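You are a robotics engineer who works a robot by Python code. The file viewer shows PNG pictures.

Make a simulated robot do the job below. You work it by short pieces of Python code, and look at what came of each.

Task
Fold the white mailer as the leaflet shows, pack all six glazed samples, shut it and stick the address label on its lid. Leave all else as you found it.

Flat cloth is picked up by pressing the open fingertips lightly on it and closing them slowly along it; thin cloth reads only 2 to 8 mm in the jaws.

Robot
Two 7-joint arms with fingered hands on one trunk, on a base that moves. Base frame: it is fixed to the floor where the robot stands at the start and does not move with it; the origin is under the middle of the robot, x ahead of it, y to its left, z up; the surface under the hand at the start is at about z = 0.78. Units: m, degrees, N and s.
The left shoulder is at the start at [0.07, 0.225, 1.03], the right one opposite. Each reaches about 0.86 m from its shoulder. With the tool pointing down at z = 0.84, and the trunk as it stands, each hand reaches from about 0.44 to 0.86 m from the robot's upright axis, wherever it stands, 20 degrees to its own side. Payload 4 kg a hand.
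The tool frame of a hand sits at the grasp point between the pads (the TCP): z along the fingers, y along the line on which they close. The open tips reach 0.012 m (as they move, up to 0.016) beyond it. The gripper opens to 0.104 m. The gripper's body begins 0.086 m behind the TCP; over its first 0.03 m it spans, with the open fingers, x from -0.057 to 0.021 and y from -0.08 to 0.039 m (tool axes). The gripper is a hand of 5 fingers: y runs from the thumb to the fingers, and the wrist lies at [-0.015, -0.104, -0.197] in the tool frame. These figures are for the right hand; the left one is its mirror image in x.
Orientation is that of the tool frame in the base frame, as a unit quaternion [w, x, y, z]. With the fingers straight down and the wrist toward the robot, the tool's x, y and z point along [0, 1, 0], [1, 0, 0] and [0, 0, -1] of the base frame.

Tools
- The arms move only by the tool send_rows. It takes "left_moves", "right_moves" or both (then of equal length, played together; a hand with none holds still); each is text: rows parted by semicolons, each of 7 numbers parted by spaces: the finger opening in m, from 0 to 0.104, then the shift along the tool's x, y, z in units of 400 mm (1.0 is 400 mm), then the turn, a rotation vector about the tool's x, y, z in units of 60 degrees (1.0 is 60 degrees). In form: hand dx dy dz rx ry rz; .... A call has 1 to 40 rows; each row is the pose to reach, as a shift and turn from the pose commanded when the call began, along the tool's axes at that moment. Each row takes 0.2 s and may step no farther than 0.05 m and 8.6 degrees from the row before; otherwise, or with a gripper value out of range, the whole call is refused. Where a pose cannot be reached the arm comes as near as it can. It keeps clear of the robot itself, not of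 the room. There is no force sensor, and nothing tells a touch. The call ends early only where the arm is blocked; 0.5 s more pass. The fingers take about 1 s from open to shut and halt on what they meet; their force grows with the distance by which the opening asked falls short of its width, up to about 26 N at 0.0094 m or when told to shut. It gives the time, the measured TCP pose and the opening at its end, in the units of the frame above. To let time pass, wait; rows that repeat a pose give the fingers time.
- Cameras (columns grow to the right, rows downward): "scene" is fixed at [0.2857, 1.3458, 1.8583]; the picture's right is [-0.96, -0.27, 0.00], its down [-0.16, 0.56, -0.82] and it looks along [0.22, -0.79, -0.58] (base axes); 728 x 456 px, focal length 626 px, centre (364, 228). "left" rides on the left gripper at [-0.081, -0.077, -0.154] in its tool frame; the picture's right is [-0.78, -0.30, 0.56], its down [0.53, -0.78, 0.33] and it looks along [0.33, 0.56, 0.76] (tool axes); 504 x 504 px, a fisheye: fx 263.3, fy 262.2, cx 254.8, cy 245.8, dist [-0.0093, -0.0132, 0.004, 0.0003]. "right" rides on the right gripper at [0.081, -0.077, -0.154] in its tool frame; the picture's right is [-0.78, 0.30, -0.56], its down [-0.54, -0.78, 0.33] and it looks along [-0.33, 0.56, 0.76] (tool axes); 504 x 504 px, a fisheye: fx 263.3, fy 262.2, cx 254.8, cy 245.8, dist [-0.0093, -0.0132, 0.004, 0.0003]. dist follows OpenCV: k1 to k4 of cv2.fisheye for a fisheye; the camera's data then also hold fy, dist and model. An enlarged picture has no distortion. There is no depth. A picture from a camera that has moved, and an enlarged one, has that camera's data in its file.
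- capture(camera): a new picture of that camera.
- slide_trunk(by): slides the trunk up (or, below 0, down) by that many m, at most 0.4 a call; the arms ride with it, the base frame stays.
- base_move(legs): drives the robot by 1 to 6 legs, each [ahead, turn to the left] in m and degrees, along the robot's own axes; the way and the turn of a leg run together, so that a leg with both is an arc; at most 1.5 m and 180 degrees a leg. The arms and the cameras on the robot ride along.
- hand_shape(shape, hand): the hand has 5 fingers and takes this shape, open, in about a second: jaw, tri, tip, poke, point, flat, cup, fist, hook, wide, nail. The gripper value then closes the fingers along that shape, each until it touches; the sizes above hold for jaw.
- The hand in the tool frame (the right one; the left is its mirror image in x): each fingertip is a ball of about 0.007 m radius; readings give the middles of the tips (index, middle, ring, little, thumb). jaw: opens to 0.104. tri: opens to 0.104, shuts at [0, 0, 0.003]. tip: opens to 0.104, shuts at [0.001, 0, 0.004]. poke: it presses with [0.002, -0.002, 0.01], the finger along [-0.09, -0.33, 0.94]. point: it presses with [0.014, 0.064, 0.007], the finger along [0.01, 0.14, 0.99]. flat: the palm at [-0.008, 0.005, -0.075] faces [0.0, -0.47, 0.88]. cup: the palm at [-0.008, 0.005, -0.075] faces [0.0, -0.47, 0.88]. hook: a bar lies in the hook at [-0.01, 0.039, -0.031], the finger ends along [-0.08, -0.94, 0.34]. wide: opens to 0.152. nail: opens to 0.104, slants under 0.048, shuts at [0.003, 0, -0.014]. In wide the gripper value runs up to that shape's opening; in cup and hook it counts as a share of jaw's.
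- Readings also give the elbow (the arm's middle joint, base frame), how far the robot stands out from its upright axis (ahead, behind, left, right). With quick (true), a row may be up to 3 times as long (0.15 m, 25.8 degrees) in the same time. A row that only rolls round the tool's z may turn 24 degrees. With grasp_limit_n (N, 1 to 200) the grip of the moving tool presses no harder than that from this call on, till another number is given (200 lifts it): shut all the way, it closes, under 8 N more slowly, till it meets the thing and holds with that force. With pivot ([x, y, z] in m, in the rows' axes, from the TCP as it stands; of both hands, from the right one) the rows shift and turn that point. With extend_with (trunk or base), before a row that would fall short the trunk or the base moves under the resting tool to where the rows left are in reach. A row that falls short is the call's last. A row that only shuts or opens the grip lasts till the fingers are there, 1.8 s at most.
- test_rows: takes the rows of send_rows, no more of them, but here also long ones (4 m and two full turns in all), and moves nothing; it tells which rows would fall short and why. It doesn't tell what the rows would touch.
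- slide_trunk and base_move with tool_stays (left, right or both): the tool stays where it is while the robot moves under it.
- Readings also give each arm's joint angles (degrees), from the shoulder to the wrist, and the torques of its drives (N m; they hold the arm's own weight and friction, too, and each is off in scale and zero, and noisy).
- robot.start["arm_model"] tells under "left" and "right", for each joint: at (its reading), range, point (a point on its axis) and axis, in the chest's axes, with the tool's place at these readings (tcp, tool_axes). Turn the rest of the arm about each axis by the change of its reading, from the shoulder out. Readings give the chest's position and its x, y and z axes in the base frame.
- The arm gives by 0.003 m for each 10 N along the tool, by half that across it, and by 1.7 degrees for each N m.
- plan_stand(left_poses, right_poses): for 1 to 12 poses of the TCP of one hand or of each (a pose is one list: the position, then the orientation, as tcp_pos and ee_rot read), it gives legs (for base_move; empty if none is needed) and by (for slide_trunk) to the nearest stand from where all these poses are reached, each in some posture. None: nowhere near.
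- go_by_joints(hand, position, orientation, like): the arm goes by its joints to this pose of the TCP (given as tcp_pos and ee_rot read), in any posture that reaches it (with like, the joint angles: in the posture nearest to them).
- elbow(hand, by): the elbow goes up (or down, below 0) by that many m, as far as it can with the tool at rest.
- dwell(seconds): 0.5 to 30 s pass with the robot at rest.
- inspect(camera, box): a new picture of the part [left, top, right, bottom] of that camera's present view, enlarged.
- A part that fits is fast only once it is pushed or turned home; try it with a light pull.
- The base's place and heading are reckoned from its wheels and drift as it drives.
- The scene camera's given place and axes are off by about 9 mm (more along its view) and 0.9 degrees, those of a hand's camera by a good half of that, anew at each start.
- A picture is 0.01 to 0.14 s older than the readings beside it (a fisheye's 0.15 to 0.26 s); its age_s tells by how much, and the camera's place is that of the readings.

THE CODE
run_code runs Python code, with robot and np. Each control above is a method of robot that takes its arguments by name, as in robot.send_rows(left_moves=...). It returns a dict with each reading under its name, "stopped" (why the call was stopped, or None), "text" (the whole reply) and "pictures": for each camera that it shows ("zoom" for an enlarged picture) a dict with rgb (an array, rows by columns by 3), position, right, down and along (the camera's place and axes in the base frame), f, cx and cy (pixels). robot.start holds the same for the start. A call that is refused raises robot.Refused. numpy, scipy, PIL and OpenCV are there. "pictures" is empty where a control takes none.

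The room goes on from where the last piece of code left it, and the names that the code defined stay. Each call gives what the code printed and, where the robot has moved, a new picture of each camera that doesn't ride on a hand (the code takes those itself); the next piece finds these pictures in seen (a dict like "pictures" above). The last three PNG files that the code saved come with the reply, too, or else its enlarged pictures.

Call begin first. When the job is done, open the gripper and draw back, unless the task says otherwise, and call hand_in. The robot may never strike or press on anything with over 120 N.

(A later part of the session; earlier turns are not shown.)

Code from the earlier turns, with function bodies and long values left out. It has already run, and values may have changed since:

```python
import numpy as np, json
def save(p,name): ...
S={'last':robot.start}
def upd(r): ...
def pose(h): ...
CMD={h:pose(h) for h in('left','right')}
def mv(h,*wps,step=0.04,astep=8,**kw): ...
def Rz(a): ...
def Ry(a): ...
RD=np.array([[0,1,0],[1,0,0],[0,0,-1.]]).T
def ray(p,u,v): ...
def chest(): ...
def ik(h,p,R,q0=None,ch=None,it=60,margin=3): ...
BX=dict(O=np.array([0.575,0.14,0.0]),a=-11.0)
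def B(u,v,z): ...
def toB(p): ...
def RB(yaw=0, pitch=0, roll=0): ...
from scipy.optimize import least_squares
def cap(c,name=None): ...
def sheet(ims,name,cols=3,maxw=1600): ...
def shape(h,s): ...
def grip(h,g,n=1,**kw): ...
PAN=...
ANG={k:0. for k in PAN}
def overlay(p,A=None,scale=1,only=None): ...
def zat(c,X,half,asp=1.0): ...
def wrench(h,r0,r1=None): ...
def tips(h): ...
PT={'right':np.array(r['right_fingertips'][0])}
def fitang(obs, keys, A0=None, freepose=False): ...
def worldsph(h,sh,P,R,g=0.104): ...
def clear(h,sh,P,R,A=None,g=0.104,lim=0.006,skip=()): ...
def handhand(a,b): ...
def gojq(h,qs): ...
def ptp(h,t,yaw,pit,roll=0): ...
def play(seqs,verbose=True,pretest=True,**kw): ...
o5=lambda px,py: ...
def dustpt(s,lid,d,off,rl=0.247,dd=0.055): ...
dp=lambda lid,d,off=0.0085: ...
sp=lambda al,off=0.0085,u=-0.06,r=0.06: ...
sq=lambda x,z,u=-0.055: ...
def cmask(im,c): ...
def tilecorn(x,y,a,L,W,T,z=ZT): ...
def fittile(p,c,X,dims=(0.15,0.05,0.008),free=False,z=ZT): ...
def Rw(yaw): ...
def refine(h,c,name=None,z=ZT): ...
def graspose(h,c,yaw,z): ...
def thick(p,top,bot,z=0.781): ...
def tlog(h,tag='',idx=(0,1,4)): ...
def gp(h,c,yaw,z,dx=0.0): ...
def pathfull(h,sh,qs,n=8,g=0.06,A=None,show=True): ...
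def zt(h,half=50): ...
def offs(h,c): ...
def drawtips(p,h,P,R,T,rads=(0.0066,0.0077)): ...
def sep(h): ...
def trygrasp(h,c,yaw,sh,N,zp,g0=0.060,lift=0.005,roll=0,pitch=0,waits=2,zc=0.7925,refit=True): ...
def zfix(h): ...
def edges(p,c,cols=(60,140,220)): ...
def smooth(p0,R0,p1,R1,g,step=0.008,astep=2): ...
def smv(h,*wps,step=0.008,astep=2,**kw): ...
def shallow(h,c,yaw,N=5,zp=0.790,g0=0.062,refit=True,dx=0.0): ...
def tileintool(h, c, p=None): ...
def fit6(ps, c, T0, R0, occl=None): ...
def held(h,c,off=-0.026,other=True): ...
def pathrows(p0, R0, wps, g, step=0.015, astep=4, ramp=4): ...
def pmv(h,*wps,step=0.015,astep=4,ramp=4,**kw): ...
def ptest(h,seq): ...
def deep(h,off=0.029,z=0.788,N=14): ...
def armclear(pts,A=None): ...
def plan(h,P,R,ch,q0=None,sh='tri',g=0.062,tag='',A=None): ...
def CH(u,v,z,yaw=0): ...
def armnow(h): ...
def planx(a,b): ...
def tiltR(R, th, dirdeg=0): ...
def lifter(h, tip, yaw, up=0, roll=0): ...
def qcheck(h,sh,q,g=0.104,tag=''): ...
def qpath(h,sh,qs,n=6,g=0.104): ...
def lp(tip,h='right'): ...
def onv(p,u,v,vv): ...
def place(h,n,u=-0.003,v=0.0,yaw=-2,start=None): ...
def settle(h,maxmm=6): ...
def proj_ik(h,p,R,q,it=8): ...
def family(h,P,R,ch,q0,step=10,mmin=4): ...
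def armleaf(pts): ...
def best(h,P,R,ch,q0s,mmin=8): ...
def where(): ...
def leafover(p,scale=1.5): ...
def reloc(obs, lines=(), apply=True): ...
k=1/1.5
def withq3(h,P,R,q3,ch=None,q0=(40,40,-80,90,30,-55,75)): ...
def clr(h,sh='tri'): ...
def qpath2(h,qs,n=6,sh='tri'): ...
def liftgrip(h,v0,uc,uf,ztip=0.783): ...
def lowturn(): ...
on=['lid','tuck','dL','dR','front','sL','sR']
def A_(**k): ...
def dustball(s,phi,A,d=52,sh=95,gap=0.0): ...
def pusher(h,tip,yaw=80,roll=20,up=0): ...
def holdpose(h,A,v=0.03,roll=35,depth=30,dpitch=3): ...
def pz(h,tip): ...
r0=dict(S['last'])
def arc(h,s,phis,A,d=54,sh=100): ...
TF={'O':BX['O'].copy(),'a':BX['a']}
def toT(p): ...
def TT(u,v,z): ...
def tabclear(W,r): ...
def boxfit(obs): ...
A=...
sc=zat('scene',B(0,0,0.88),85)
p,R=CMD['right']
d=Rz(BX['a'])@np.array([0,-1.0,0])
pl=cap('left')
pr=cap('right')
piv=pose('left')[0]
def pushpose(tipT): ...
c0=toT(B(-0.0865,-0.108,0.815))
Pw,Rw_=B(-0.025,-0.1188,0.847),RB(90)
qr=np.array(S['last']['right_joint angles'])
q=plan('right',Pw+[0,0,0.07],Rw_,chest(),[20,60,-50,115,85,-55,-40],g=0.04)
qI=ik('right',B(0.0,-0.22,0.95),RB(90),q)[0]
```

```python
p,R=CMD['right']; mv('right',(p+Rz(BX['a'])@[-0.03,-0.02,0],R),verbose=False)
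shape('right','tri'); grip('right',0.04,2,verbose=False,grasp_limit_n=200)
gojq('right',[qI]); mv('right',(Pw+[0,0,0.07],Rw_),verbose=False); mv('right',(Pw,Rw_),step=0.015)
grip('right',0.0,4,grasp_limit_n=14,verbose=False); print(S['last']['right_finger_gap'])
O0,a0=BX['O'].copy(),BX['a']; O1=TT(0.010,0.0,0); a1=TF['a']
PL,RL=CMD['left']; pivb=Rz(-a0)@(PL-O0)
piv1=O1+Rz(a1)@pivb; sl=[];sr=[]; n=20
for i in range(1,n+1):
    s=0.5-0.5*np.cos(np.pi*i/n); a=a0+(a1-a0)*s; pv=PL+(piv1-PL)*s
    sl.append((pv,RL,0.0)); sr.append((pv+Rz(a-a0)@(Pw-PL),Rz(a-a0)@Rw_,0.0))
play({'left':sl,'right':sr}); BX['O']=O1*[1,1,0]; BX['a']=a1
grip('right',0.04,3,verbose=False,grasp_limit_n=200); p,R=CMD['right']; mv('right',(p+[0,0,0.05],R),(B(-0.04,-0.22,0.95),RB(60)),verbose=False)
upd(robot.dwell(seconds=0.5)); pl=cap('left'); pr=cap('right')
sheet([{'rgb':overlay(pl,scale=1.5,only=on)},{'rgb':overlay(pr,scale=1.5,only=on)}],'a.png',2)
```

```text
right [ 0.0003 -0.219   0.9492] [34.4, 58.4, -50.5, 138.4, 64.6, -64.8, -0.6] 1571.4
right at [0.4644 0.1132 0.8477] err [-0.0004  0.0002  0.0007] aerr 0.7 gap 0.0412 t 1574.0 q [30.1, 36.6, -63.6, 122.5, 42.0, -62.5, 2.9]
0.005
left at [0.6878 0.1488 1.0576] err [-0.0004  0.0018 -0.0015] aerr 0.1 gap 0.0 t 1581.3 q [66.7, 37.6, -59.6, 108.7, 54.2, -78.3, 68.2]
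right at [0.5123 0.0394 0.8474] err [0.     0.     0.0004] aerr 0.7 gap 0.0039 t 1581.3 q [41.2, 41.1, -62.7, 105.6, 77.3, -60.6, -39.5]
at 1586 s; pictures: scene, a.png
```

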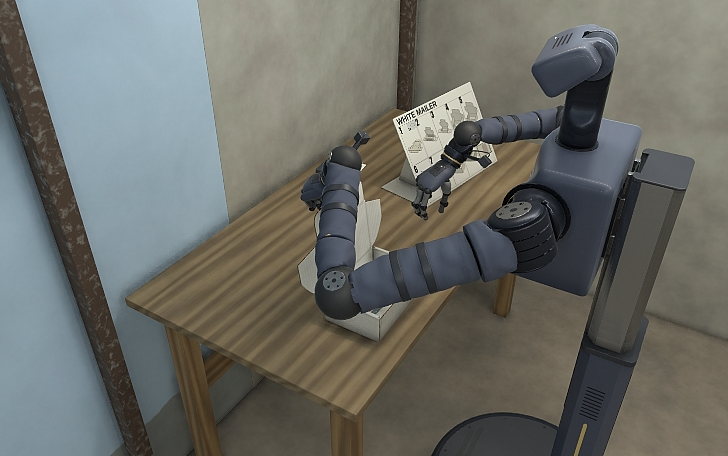

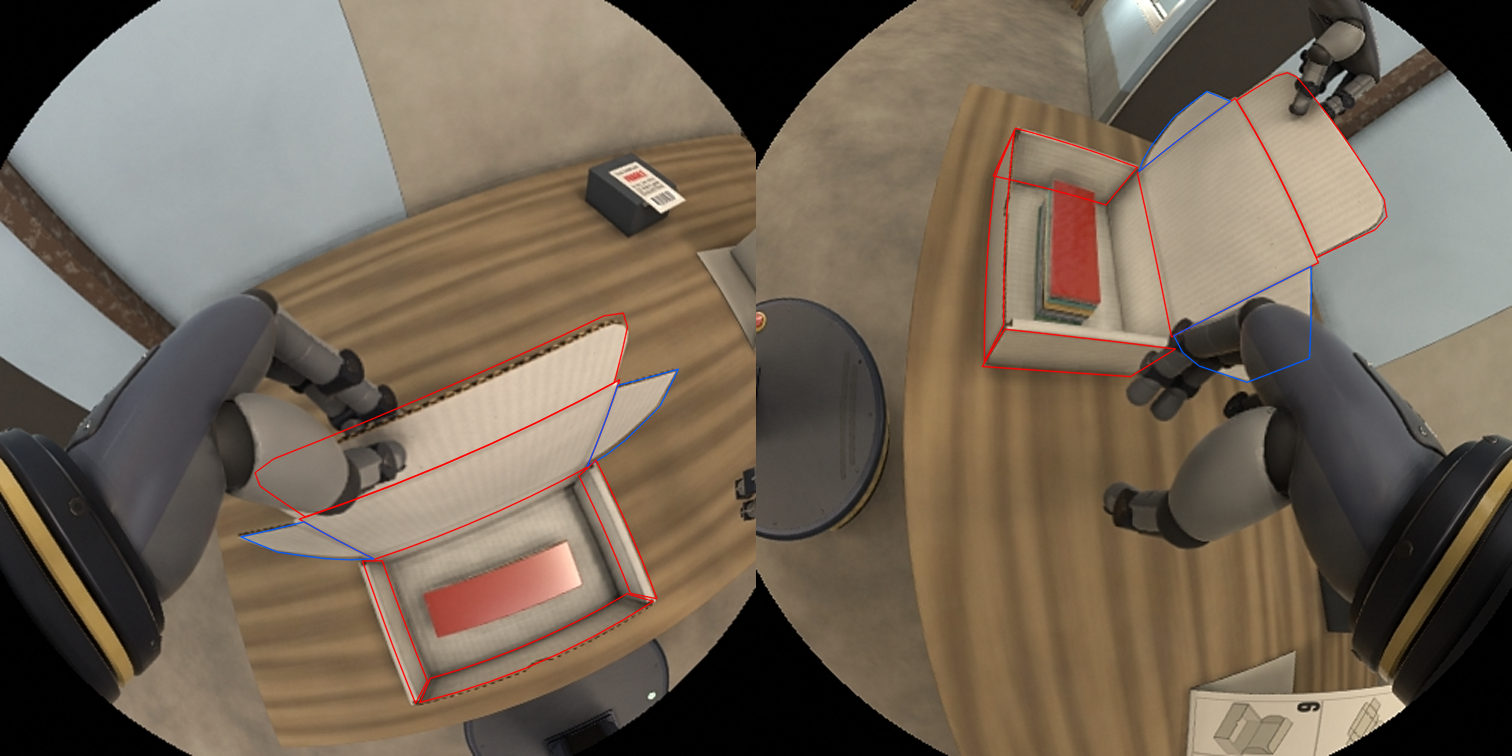

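```python
import inspect as _ins
names=['B','toB','RB','pp','ptf','mv','pmv','pathrows','play','ptest','grip','shape','gojq','goj','sync','settle','pose','tips','wrench','ik','plan','qpath','qcheck','family','clr','armnow','handhand','clear','leafdist','tabclear','holdpose','dustball','pusher','pz','arc','lifter','lp','ptp','cap','zat','zoom','zfix','proj','ray','onz','onv','tri','ortho','sheet','save','overlay','fitang','boxfit','reloc','CH','chest','where','A_','tiltR','tlog']
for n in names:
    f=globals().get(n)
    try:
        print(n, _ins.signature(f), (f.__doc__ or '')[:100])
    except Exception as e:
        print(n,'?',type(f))
print(BX, ANG)
print(PAN)
```

```text
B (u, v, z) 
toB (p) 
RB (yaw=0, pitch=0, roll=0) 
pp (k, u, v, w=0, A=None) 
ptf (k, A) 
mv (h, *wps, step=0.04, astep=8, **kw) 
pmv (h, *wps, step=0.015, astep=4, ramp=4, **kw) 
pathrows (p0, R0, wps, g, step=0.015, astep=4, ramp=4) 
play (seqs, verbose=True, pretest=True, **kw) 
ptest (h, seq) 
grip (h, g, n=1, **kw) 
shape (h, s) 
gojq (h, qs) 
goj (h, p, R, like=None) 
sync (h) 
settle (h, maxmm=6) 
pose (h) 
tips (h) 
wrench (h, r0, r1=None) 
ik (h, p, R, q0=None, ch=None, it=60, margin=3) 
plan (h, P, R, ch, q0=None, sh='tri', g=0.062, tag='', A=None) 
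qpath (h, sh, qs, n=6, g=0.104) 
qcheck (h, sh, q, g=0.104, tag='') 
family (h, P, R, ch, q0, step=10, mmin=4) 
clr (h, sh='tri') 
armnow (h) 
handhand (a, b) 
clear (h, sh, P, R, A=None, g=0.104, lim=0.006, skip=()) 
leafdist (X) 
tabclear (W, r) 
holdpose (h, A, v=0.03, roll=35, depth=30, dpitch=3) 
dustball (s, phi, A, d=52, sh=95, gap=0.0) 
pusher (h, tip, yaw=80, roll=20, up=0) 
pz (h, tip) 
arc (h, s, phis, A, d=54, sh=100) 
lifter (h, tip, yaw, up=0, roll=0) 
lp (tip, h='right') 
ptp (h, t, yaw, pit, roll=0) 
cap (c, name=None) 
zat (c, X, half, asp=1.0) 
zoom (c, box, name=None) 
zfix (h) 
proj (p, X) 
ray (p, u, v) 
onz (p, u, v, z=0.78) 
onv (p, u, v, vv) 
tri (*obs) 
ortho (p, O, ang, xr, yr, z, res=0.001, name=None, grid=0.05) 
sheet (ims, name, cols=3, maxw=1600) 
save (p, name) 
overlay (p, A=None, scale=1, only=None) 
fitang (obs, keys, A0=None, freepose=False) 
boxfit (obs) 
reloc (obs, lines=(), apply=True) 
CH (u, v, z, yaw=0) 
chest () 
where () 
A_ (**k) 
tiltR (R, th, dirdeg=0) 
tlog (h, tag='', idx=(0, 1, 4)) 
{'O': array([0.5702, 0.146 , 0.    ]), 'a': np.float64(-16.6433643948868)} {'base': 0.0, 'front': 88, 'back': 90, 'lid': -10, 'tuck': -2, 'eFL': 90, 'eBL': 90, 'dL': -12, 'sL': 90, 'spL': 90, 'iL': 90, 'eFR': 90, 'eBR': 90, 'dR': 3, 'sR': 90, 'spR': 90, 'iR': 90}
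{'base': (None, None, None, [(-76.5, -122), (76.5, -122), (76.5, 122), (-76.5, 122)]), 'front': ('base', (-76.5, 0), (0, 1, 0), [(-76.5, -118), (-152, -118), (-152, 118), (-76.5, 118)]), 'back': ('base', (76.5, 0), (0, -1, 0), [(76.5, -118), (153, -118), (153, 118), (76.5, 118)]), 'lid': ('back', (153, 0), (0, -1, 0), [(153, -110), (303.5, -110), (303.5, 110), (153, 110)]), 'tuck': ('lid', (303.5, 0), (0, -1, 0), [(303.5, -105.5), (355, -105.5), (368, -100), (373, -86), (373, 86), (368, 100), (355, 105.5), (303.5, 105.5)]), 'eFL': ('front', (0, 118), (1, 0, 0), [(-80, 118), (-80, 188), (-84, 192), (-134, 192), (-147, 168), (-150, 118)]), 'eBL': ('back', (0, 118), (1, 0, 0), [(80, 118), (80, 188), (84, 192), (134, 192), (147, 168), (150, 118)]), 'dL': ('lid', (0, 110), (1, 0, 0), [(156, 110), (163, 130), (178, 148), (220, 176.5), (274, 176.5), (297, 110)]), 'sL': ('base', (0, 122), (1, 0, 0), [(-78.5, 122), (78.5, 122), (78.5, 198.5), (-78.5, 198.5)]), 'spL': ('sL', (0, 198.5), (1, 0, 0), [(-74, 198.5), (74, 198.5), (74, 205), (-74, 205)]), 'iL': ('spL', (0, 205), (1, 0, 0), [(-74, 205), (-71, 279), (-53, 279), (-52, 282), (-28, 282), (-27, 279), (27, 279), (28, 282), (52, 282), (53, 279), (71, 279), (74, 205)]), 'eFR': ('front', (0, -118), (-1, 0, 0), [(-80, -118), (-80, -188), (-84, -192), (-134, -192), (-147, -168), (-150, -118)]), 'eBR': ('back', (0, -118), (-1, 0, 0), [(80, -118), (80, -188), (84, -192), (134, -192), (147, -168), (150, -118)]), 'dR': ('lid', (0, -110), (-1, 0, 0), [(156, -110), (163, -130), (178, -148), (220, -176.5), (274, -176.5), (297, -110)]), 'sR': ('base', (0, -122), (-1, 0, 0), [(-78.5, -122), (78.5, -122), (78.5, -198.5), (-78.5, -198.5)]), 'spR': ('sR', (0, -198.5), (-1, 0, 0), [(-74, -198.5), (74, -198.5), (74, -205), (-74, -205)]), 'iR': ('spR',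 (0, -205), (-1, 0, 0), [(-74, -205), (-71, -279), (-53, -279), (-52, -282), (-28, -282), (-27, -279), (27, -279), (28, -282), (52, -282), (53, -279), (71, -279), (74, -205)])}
at 1586 s; pictures: none, as the robot has not moved
```

```python
import dis
ps=cap('scene'); pl=cap('left'); pr=cap('right')
z=zat('scene',B(0.03,0,0.95),130)
def show(p,A=None,scale=1): 
    return overlay(p,A,scale)
o=overlay(z,ANG,1)
print(type(o))
sheet([o if not isinstance(o,dict) else o['rgb'], pl['rgb'], pr['rgb'], z['rgb']],'s1',cols=2)
where()
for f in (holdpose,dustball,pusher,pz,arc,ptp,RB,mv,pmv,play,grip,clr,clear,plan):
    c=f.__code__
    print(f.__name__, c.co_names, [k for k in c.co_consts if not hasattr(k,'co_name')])
```

```text
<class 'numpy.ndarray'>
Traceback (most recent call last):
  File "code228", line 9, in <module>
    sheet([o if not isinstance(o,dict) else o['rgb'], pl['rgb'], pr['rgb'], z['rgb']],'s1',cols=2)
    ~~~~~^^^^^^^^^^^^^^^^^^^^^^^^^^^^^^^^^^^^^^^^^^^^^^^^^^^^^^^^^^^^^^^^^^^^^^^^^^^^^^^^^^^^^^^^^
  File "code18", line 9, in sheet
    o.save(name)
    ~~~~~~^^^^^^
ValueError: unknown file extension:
at 1586 s; pictures: 2411_zoom.png
```

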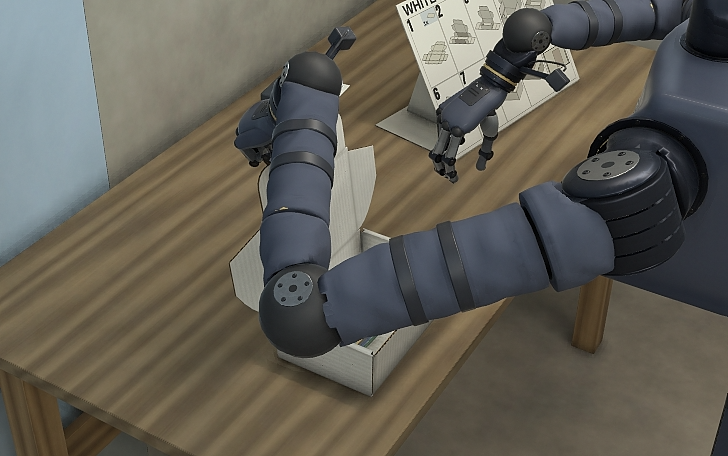

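```python
sheet([o, overlay(pl,ANG,1), overlay(pr,ANG,1), ps['rgb']],'s1.png',cols=2)
where()
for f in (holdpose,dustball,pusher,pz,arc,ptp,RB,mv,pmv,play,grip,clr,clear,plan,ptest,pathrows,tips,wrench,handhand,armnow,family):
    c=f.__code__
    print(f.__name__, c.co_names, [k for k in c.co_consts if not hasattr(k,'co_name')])
```

```text
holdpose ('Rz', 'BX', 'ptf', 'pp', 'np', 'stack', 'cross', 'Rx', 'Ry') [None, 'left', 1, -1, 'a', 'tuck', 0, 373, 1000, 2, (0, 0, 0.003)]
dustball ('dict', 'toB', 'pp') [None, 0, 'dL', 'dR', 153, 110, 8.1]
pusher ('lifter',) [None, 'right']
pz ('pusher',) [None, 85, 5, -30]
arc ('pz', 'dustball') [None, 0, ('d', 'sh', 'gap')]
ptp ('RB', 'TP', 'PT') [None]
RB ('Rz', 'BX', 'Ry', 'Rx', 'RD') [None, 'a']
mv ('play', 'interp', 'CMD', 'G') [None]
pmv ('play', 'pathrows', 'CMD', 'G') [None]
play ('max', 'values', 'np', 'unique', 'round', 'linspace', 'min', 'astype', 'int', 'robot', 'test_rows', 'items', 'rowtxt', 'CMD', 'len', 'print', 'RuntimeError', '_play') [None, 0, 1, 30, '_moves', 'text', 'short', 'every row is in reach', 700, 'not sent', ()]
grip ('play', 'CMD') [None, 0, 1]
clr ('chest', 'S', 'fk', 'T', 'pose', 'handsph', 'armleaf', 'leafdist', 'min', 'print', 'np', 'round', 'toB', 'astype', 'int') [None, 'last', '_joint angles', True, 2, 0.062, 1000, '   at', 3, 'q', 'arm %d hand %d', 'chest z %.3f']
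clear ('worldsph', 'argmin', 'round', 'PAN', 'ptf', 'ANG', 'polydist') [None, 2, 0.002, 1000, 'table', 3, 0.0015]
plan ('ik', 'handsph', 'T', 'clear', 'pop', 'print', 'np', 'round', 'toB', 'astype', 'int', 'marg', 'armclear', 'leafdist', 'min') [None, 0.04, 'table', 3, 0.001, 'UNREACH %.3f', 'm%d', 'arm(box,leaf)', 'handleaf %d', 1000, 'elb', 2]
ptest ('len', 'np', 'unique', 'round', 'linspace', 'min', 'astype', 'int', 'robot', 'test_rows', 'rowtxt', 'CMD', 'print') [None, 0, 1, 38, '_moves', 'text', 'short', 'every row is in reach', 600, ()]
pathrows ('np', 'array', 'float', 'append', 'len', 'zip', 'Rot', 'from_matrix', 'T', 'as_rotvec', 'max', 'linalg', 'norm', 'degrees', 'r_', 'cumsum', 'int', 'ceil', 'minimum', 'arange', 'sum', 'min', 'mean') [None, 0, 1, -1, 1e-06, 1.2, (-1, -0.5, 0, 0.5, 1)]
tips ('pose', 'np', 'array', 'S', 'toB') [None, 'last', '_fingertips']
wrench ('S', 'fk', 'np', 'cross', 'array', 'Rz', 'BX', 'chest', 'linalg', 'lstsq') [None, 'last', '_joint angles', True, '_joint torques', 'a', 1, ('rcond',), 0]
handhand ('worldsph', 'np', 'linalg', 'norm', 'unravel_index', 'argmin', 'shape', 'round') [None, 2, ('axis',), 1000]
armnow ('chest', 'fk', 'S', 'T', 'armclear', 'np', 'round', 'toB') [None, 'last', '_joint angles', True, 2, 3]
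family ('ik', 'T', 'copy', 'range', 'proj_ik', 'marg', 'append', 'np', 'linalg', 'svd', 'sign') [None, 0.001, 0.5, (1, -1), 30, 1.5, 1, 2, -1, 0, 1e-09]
at 1586 s; pictures: s1.png
```

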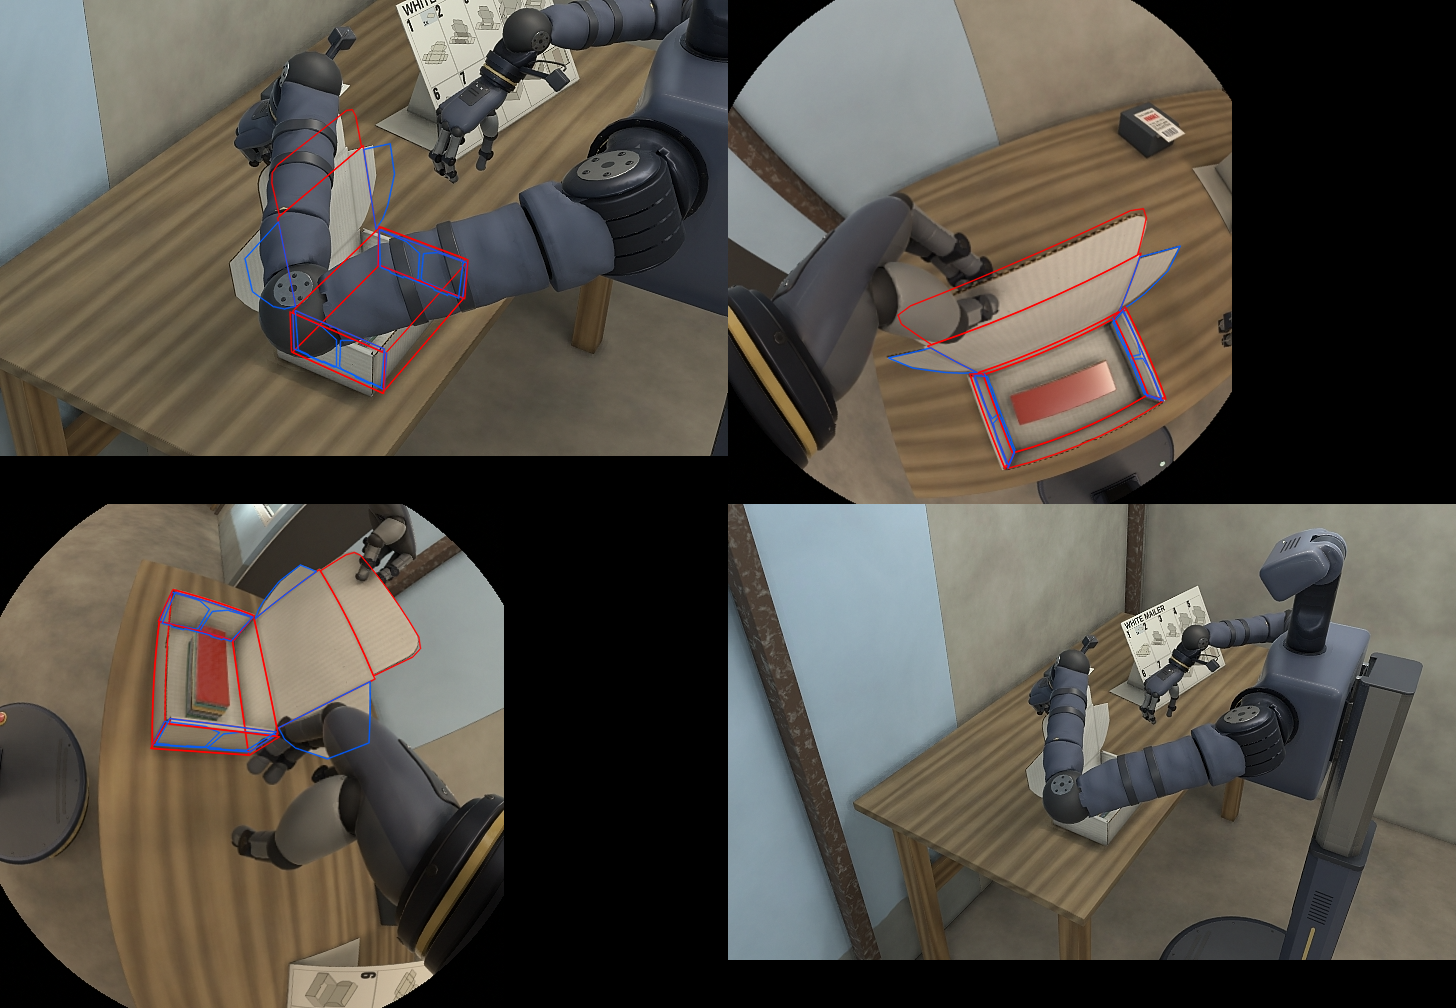

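```python
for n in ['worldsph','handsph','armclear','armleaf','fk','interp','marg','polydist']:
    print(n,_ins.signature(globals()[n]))
import dis,io
def dd(f):
    s=io.StringIO(); dis.dis(f,file=s); 
    return ' '.join(l.split('(')[-1].rstrip(')') if '(' in l else l.split()[-1] if l.split() else '' for l in s.getvalue().splitlines())
for f in (handhand,holdpose,lifter,pusher,pz,dustball,arc,worldsph): print(f.__name__,dd(f)[:900]);print()
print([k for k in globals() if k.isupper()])
print(S['last'].keys())
```

```text
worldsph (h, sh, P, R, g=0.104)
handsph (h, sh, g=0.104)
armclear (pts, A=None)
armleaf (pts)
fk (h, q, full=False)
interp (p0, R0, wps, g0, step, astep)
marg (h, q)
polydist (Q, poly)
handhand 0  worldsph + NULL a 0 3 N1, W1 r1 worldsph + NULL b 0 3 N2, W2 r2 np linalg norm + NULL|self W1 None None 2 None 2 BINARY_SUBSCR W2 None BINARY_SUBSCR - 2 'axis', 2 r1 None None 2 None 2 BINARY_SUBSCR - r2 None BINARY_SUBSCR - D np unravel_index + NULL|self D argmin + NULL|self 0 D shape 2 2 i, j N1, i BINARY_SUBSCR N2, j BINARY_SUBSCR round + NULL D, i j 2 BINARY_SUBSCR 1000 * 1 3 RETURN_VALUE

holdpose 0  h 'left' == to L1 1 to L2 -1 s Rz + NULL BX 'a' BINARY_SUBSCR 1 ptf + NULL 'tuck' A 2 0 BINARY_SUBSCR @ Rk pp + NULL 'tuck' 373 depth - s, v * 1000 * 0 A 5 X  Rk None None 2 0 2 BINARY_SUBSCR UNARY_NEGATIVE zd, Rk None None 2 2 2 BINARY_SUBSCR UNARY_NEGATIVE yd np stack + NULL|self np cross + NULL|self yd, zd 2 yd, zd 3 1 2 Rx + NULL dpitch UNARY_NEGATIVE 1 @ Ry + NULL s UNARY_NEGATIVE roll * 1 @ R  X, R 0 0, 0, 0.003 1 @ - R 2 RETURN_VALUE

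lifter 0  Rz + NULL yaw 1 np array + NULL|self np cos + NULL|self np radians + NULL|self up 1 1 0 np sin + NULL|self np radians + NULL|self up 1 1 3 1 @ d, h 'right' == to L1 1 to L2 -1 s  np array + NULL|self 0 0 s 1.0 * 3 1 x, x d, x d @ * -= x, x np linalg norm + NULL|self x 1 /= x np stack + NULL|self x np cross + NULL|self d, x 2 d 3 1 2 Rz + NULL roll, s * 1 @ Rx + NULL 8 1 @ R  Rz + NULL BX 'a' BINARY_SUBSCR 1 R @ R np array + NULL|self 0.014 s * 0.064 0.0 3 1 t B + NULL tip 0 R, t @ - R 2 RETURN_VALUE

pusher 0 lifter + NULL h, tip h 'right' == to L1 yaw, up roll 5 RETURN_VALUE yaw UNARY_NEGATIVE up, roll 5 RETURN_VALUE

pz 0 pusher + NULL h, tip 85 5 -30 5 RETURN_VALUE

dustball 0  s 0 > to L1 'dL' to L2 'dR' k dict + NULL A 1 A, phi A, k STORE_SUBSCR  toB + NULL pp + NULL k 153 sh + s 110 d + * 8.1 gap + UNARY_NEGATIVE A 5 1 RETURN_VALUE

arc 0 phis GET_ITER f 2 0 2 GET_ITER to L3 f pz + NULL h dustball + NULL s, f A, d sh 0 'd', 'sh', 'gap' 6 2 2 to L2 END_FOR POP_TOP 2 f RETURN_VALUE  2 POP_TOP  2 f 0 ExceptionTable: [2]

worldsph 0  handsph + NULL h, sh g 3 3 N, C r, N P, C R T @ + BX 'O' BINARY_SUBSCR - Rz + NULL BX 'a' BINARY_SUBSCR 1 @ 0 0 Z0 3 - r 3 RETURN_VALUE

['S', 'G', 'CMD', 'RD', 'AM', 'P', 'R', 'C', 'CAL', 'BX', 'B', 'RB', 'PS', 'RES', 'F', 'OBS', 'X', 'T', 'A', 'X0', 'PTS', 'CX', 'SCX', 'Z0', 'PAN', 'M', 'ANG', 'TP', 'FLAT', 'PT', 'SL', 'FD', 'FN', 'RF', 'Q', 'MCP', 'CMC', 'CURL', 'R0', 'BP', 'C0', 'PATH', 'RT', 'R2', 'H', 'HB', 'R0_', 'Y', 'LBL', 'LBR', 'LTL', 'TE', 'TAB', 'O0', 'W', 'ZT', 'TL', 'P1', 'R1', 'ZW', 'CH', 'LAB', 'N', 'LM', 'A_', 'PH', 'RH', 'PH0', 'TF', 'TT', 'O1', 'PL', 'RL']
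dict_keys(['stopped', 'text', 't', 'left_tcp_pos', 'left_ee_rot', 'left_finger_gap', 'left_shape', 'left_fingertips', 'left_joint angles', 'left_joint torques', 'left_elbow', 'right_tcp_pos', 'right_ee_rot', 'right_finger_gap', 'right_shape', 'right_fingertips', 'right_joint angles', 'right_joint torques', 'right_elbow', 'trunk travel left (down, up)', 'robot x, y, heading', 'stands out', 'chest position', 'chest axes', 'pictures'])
at 1586 s; pictures: none, as the robot has not moved
```

```python
ch=chest(); print(ch)
qL=np.array(S['last']['left_joint angles']); qR=np.array(S['last']['right_joint angles']); print(qL,qR)
print(np.round(tips('left'),4))
for v,roll,depth in [(-0.07,20,40),(-0.07,10,35),(-0.07,30,45),(-0.07,0,30)]:
    Ph,Rh=holdpose('left',ANG,v,roll,depth)
    r=plan('left',Ph,Rh,ch,qL,sh='jaw',g=0.02,tag=f'{v} {roll} {depth}')
    print('   open',clear('left','jaw',Ph,Rh,ANG,0.104,0.012))
    for f in (0,45,90,120,140):
        Pp,Rp=arc('right',-1,[f],ANG,d=56,sh=105)[0]
        print('   ',f,handhand(('left','jaw',Ph,Rh,0.003),('right','point',Pp,Rp,0.104)),end='')
    print()
q=qR
for f in (-10,0,25,45,70,90,120,140):
    Pp,Rp=arc('right',-1,[f],ANG,d=56,sh=105)[0]
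    q=plan('right',Pp,Rp,ch,q,sh='point',g=0.104,tag=str(f),A=A_(dR=f))
```

```text
(array([0.1249, 0.2285, 1.2412]), array([[ 0.9623,  0.272 ,  0.    ],
       [-0.272 ,  0.9623, -0.0002],
       [-0.0001,  0.0002,  1.    ]]))
[ 66.6  37.6 -59.6 108.6  54.2 -78.3  68.2] [ 39.3  66.3 -51.6 128.6  73.  -57.   -4.7]
[[0.1178 0.0248 1.0559]
 [0.1156 0.0421 1.052 ]
 [0.1104 0.0797 1.1111]
 [0.1098 0.094  1.1115]
 [0.1039 0.0341 1.0567]]
-0.07 20 40 [ 0.109 -0.069  1.04 ] [ 73  22 -70  98  55 -79  78] m35 arm(box,leaf) (129, 'tuck', 542) handleaf 425 elb [-0.08  0.29  1.16] {'lid': ('ringD', 19), 'tuck': ('idxD', 6)}
   open {}
    0 ('idxD', 'idxD', 105)    45 ('thD', 'idxD', 103)    90 ('thD', 'idxD', 87)    120 ('thD', 'idxD', 74)    140 ('thD', 'idxM', 65)
-0.07 10 35 [ 0.11  -0.069  1.045] [ 81  18 -77  94  58 -84  76] m30 arm(box,leaf) (143, 'tuck', 518) handleaf 425 elb [-0.07  0.27  1.2 ] {'lid': ('midD', 27), 'tuck': ('idxD', 6)}
   open {}
    0 ('idxD', 'idxD', 108)    45 ('idxD', 'idxD', 106)    90 ('thD', 'idxD', 90)    120 ('thD', 'idxD', 78)    140 ('thD', 'idxM', 69)
-0.07 30 45 [ 0.108 -0.068  1.035] [ 66  26 -64 101  53 -73  79] m42 arm(box,leaf) (114, 'tuck', 564) handleaf 424 elb [-0.1   0.31  1.12] {'lid': ('ringD', 12), 'tuck': ('palm', 2)}
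   open {'tuck': ('palm', 2)}
    0 ('idxD', 'idxD', 103)    45 ('thD', 'idxD', 100)    90 ('thD', 'idxD', 83)    120 ('thD', 'idxD', 70)    140 ('thD', 'idxM', 61)
-0.07 0 30 [ 0.111 -0.07   1.05 ] [ 88  13 -84  89  61 -88  74] m27 arm(box,leaf) (154, 'tuck', 492) handleaf 411 elb [-0.06  0.24  1.23] {'lid': ('midD', 34), 'tuck': ('ringD', 6)}
   open {}
    0 ('idxD', 'idxD', 110)    45 ('idxD', 'idxD', 109)    90 ('thD', 'idxD', 94)    120 ('thD', 'idxD', 83)    140 ('thD', 'idxM', 74)
-10 [ 0.047 -0.17   0.957] [ 25  59 -46 113  76 -26  59] m31 arm(box,leaf) (199, 'dR', 247) handleaf 238 elb [-0.28 -0.55  1.08] {'dR': ('idxM', -6)}
0 [ 0.038 -0.172  0.959] [ 24  61 -45 115  75 -26  60] m29 arm(box,leaf) (198, 'dR', 254) handleaf 239 elb [-0.29 -0.55  1.09] {'dR': ('idxM', -3)}
25 [ 0.014 -0.17   0.963] [ 20  64 -44 120  69 -24  66] m24 arm(box,leaf) (199, 'dR', 275) handleaf 252 elb [-0.3  -0.56  1.1 ] {'dR': ('idxM', 2)}
45 [-0.004 -0.162  0.966] [ 17  64 -42 124  63 -25  72] m20 arm(box,leaf) (201, 'dR', 293) handleaf 268 elb [-0.31 -0.56  1.1 ] {'dR': ('idxD', 3)}
70 [-0.02  -0.143  0.969] [ 14  61 -40 127  54 -28  79] m16 arm(box,leaf) (206, 'dR', 315) handleaf 291 elb [-0.32 -0.56  1.08] {'dR': ('idxD', 2)}
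90 [-0.026 -0.124  0.97 ] [ 13  57 -39 129  48 -32  82] m15 arm(box,leaf) (210, 'dR', 329) handleaf 310 elb [-0.32 -0.54  1.06] {'dR': ('idxD', 1)}
120 [-0.022 -0.095  0.97 ] [ 14  50 -40 129  43 -38  83] m15 arm(box,leaf) (214, 'sR', 339) handleaf 333 elb [-0.3  -0.52  1.03] {'dR': ('idxD', 0)}
140 [-0.012 -0.079  0.968] [ 16  46 -41 126  42 -40  83] m17 arm(box,leaf) (201, 'sR', 336) handleaf 343 elb [-0.29 -0.5   1.02] {'lid': ('idxD', 31), 'dR': ('idxD', -1)}
at 1586 s; pictures: none, as the robot has not moved
```

```python
grip('left',0.045,2)
P0,R0_l=CMD['left']
pmv('left',(P0+np.array([0,0,0.06]),R0_l))
shape('left','jaw')
Ph,Rh=holdpose('left',ANG,-0.07,15,38)
up=np.array([0,0,0.065])
pmv('left',(Ph+up,Rh))
clr('left','jaw')
pl=cap('left'); pr=cap('right')
sheet([overlay(pl,ANG,1.5), overlay(pr,ANG,1.5)],'s1.png',cols=2)
```

```text
left at [0.688  0.1475 1.0585] err [-0.0002  0.0005 -0.0006] aerr 0.2 gap 0.0458 t 1587.5 q [66.6, 37.6, -59.6, 108.6, 54.2, -78.3, 68.2]
left at [0.689  0.1471 1.1193] err [0.0008 0.0001 0.0002] aerr 0.2 gap 0.0458 t 1589.4 q [73.0, 35.8, -56.2, 107.3, 59.7, -84.8, 67.5]
left at [0.6562 0.0489 1.106 ] err [ 0.0007  0.0006 -0.0009] aerr 0.4 gap 0.0951 t 1592.9 q [78.7, 17.2, -63.5, 95.1, 57.2, -91.8, 73.0]
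   at [ 0.11  -0.068  1.106] q [ 79  17 -64  95  57 -92  73] arm 557 hand 434 chest z 1.241
at 1594 s; pictures: scene, s1.png
```

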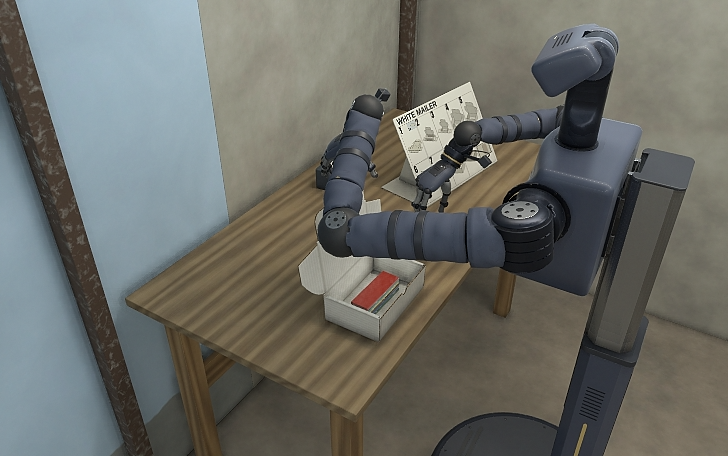

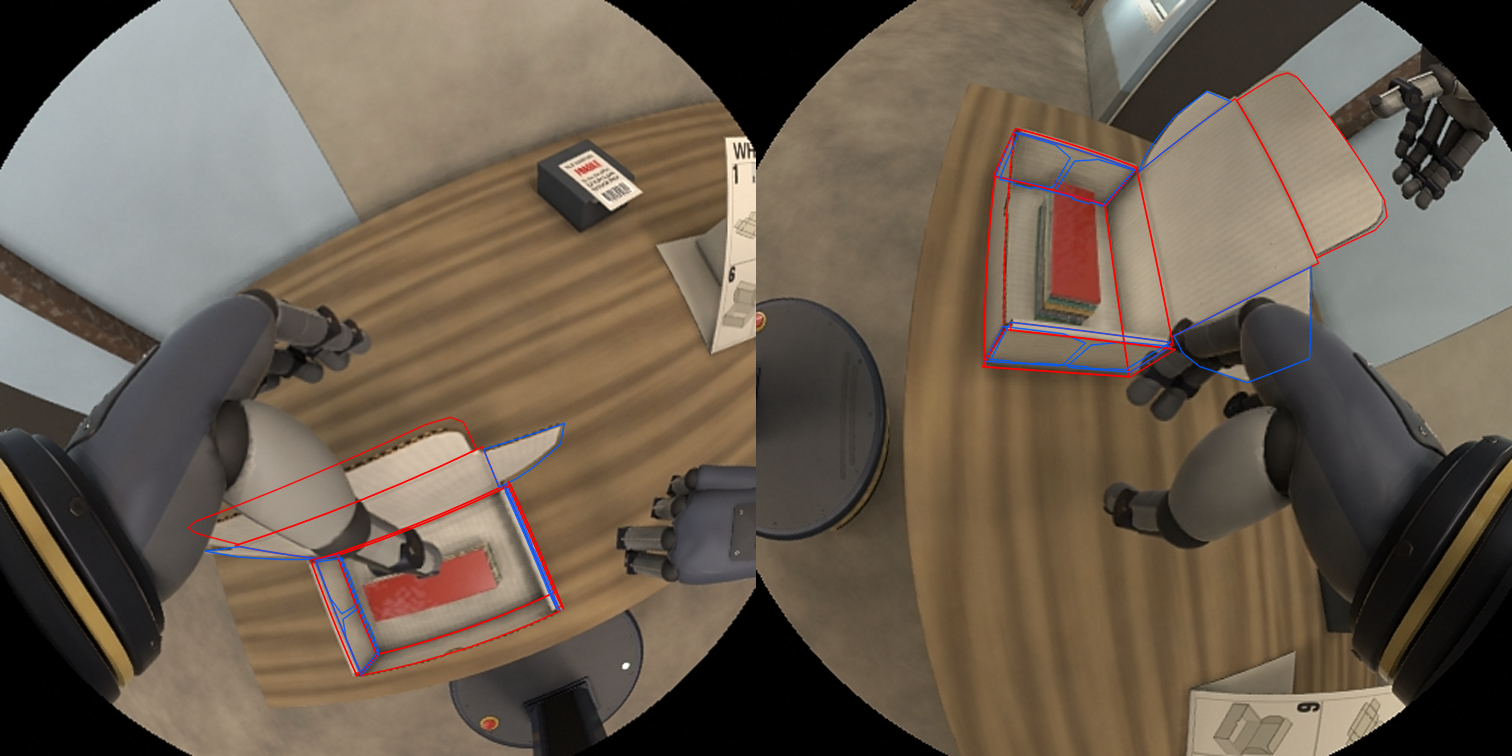

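```python
ANG['tuck']=2
Ph,Rh=holdpose('left',ANG,-0.07,15,38)
grip('left',0.07,1)
pmv('left',(Ph,Rh))
grip('left',0.02,2)
grip('left',0.0,3,grasp_limit_n=20)
print(np.round(tips('left'),4))
shape('right','point')
pl=cap('left'); pr=cap('right')
sheet([overlay(pl,ANG,1.5), overlay(pr,ANG,1.5)],'s1.png',cols=2)
```

```text
left at [0.6565 0.0493 1.1062] err [ 0.001   0.001  -0.0007] aerr 0.4 gap 0.0705 t 1597.0 q [78.7, 17.3, -63.5, 95.2, 57.2, -91.8, 73.0]
left at [0.655  0.0503 1.04  ] err [ 0.0018  0.0013 -0.0023] aerr 0.5 gap 0.0708 t 1598.9 q [71.3, 19.6, -67.8, 99.9, 47.3, -85.6, 75.9]
left at [0.6549 0.0503 1.0404] err [ 0.0017  0.0013 -0.0019] aerr 0.5 gap 0.0184 t 1600.6 q [71.3, 19.6, -67.8, 99.9, 47.4, -85.6, 75.9]
left at [0.6543 0.0512 1.0405] err [ 0.0011  0.0022 -0.0018] aerr 0.6 gap 0.0002 t 1602.5 q [71.3, 19.7, -67.8, 100.0, 47.4, -85.7, 75.8]
[[ 0.1097 -0.0793  1.0395]
 [ 0.1112 -0.057   1.0345]
 [ 0.1114 -0.0397  1.0331]
 [ 0.1113 -0.0233  1.0419]
 [ 0.099  -0.0696  1.0387]]
at 1604 s; pictures: scene, s1.png
```

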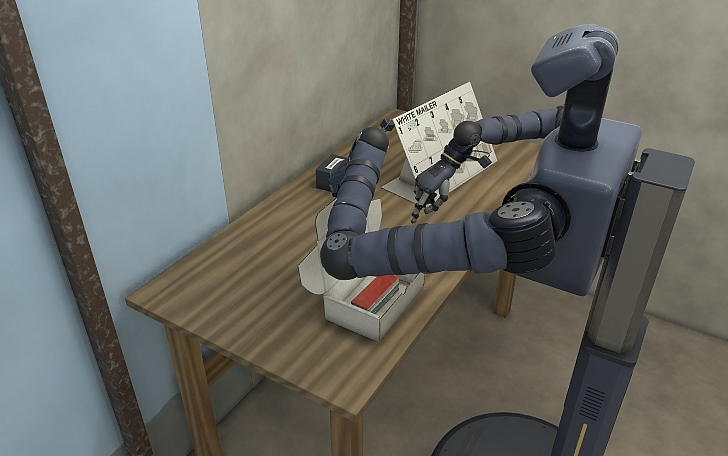

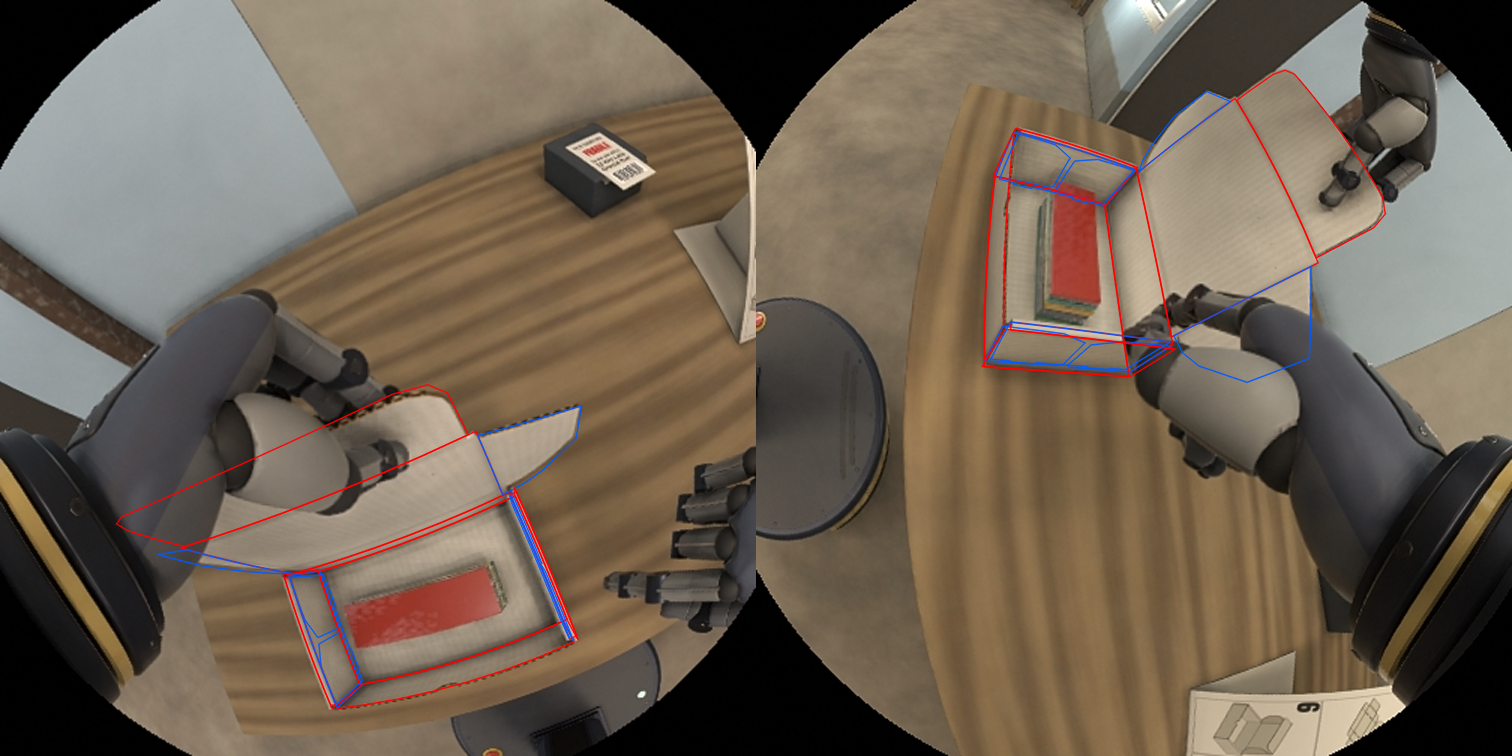

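```python
t0=dustball(-1,-12,ANG,d=56,sh=105); print(t0)
t0=np.array(t0)
w1=pz('right',(0.03,-0.27,0.975)); w2=pz('right',(t0[0]+0.005,-0.235,t0[2])); w3=pz('right',tuple(t0))
q=np.array(S['last']['right_joint angles']); ch=chest()
for w in (w1,w2,w3): q=plan('right',w[0],w[1],ch,q,sh='point',g=0.104,A=ANG)
pmv('right',w1,w2,w3)
clr('right','point')
pl=cap('left'); pr=cap('right')
sheet([overlay(pl,ANG,1.5), overlay(pr,ANG,1.5)],'s1.png',cols=2)
```

```text
[ 0.114  -0.1631  0.96  ]
 [-0.035 -0.276  0.972] [ -8  88 -26 121 152 -13 -11] m11 arm(box,leaf) (321, 'dR', 290) handleaf 210 elb [-0.36 -0.6   1.22] {}
 [ 0.054 -0.241  0.957] [ 22  66 -42 107 104 -26  32] m36 arm(box,leaf) (241, 'dR', 214) handleaf 173 elb [-0.3  -0.57  1.11] {}
 [ 0.049 -0.169  0.957] [ 30  61 -52 113  75 -23  61] m31 arm(box,leaf) (187, 'dR', 246) handleaf 237 elb [-0.27 -0.55  1.1 ] {'dR': ('thD', 4)}
right at [ 0.5668 -0.0315  0.9586] err [-0.0017 -0.0013  0.0014] aerr 0.2 gap 0.0962 t 1611.9 q [42.5, 64.4, -67.6, 112.5, 76.5, -16.7, 64.6]
   at [ 0.048 -0.171  0.959] q [ 42  64 -68 112  76 -17  65] arm 247 hand 237 chest z 1.241
at 1612 s; pictures: scene, s1.png
```

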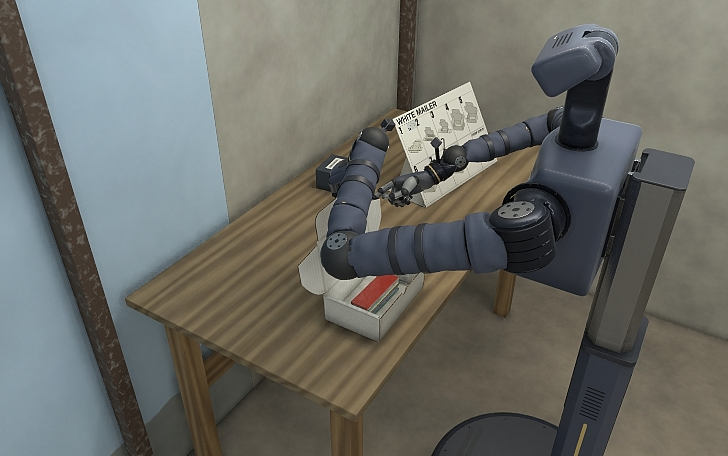

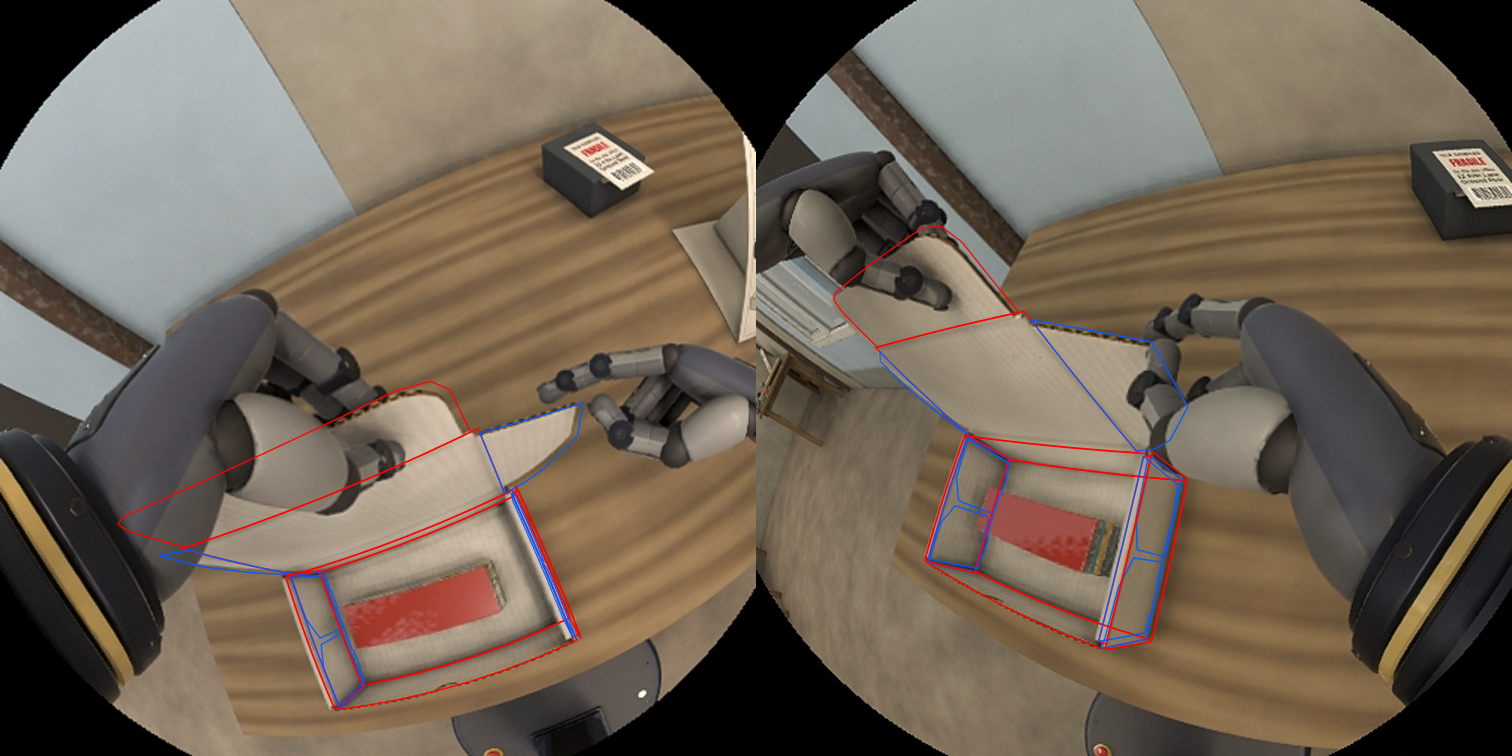

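```python
r0=dict(S['last'])
pmv('right',*arc('right',-1,[0,12,25],ANG,d=58,sh=105),step=0.008)
print(wrench('right',r0)); print(wrench('left',r0))
pl=cap('left'); pr=cap('right')
sheet([overlay(pl,A_(dR=25),1.5), overlay(pr,A_(dR=25),1.5)],'s1.png',cols=2)
```

```text
right at [ 0.5333 -0.0229  0.9638] err [ 0.0003 -0.0003  0.0003] aerr 0.3 gap 0.0001 t 1614.0 q [36.9, 68.9, -64.4, 119.8, 66.3, -15.8, 74.2]
[ 5.6597  2.6898 -0.6626]
[-1.5231  0.2778 -0.3812]
at 1614 s; pictures: scene, s1.png
```

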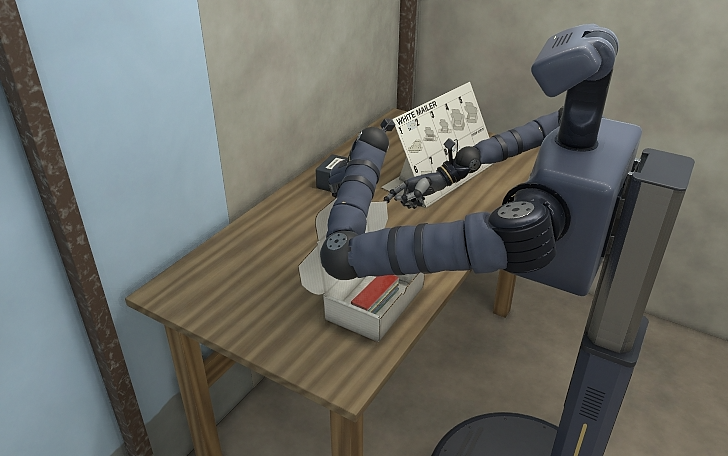

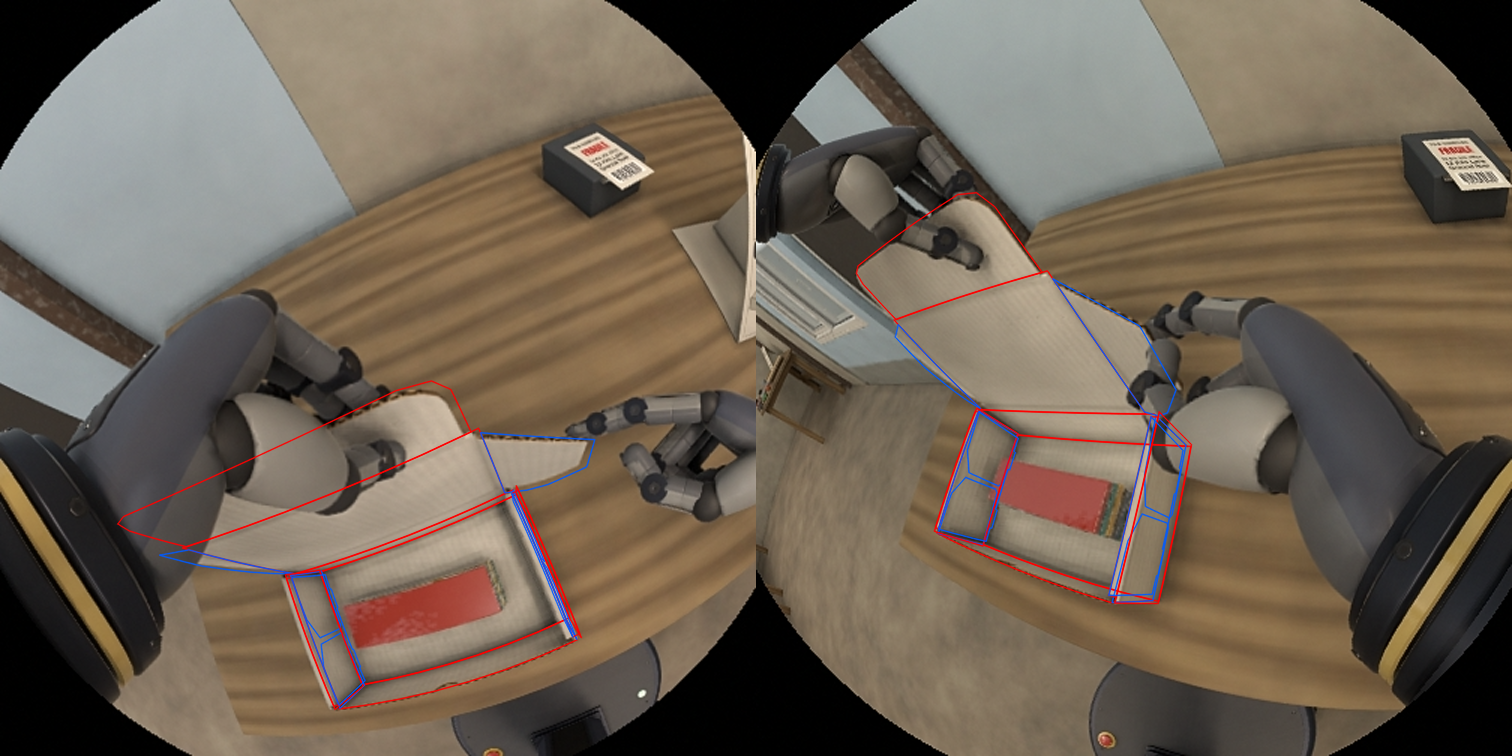

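```python
pmv('right',*arc('right',-1,[37,50,62,75],ANG,d=55,sh=103),step=0.008)
pl=cap('left'); pr=cap('right')
sheet([overlay(pl,A_(dR=75),1.5), overlay(pr,A_(dR=75),1.5)],'s1.png',cols=2)
```

```text
right at [0.5113 0.0177 0.9676] err [ 0.0008 -0.0018  0.0001] aerr 0.5 gap 0.0959 t 1616.4 q [25.0, 65.5, -54.2, 127.5, 44.6, -22.6, 91.7]
at 1616 s; pictures: scene, s1.png
```

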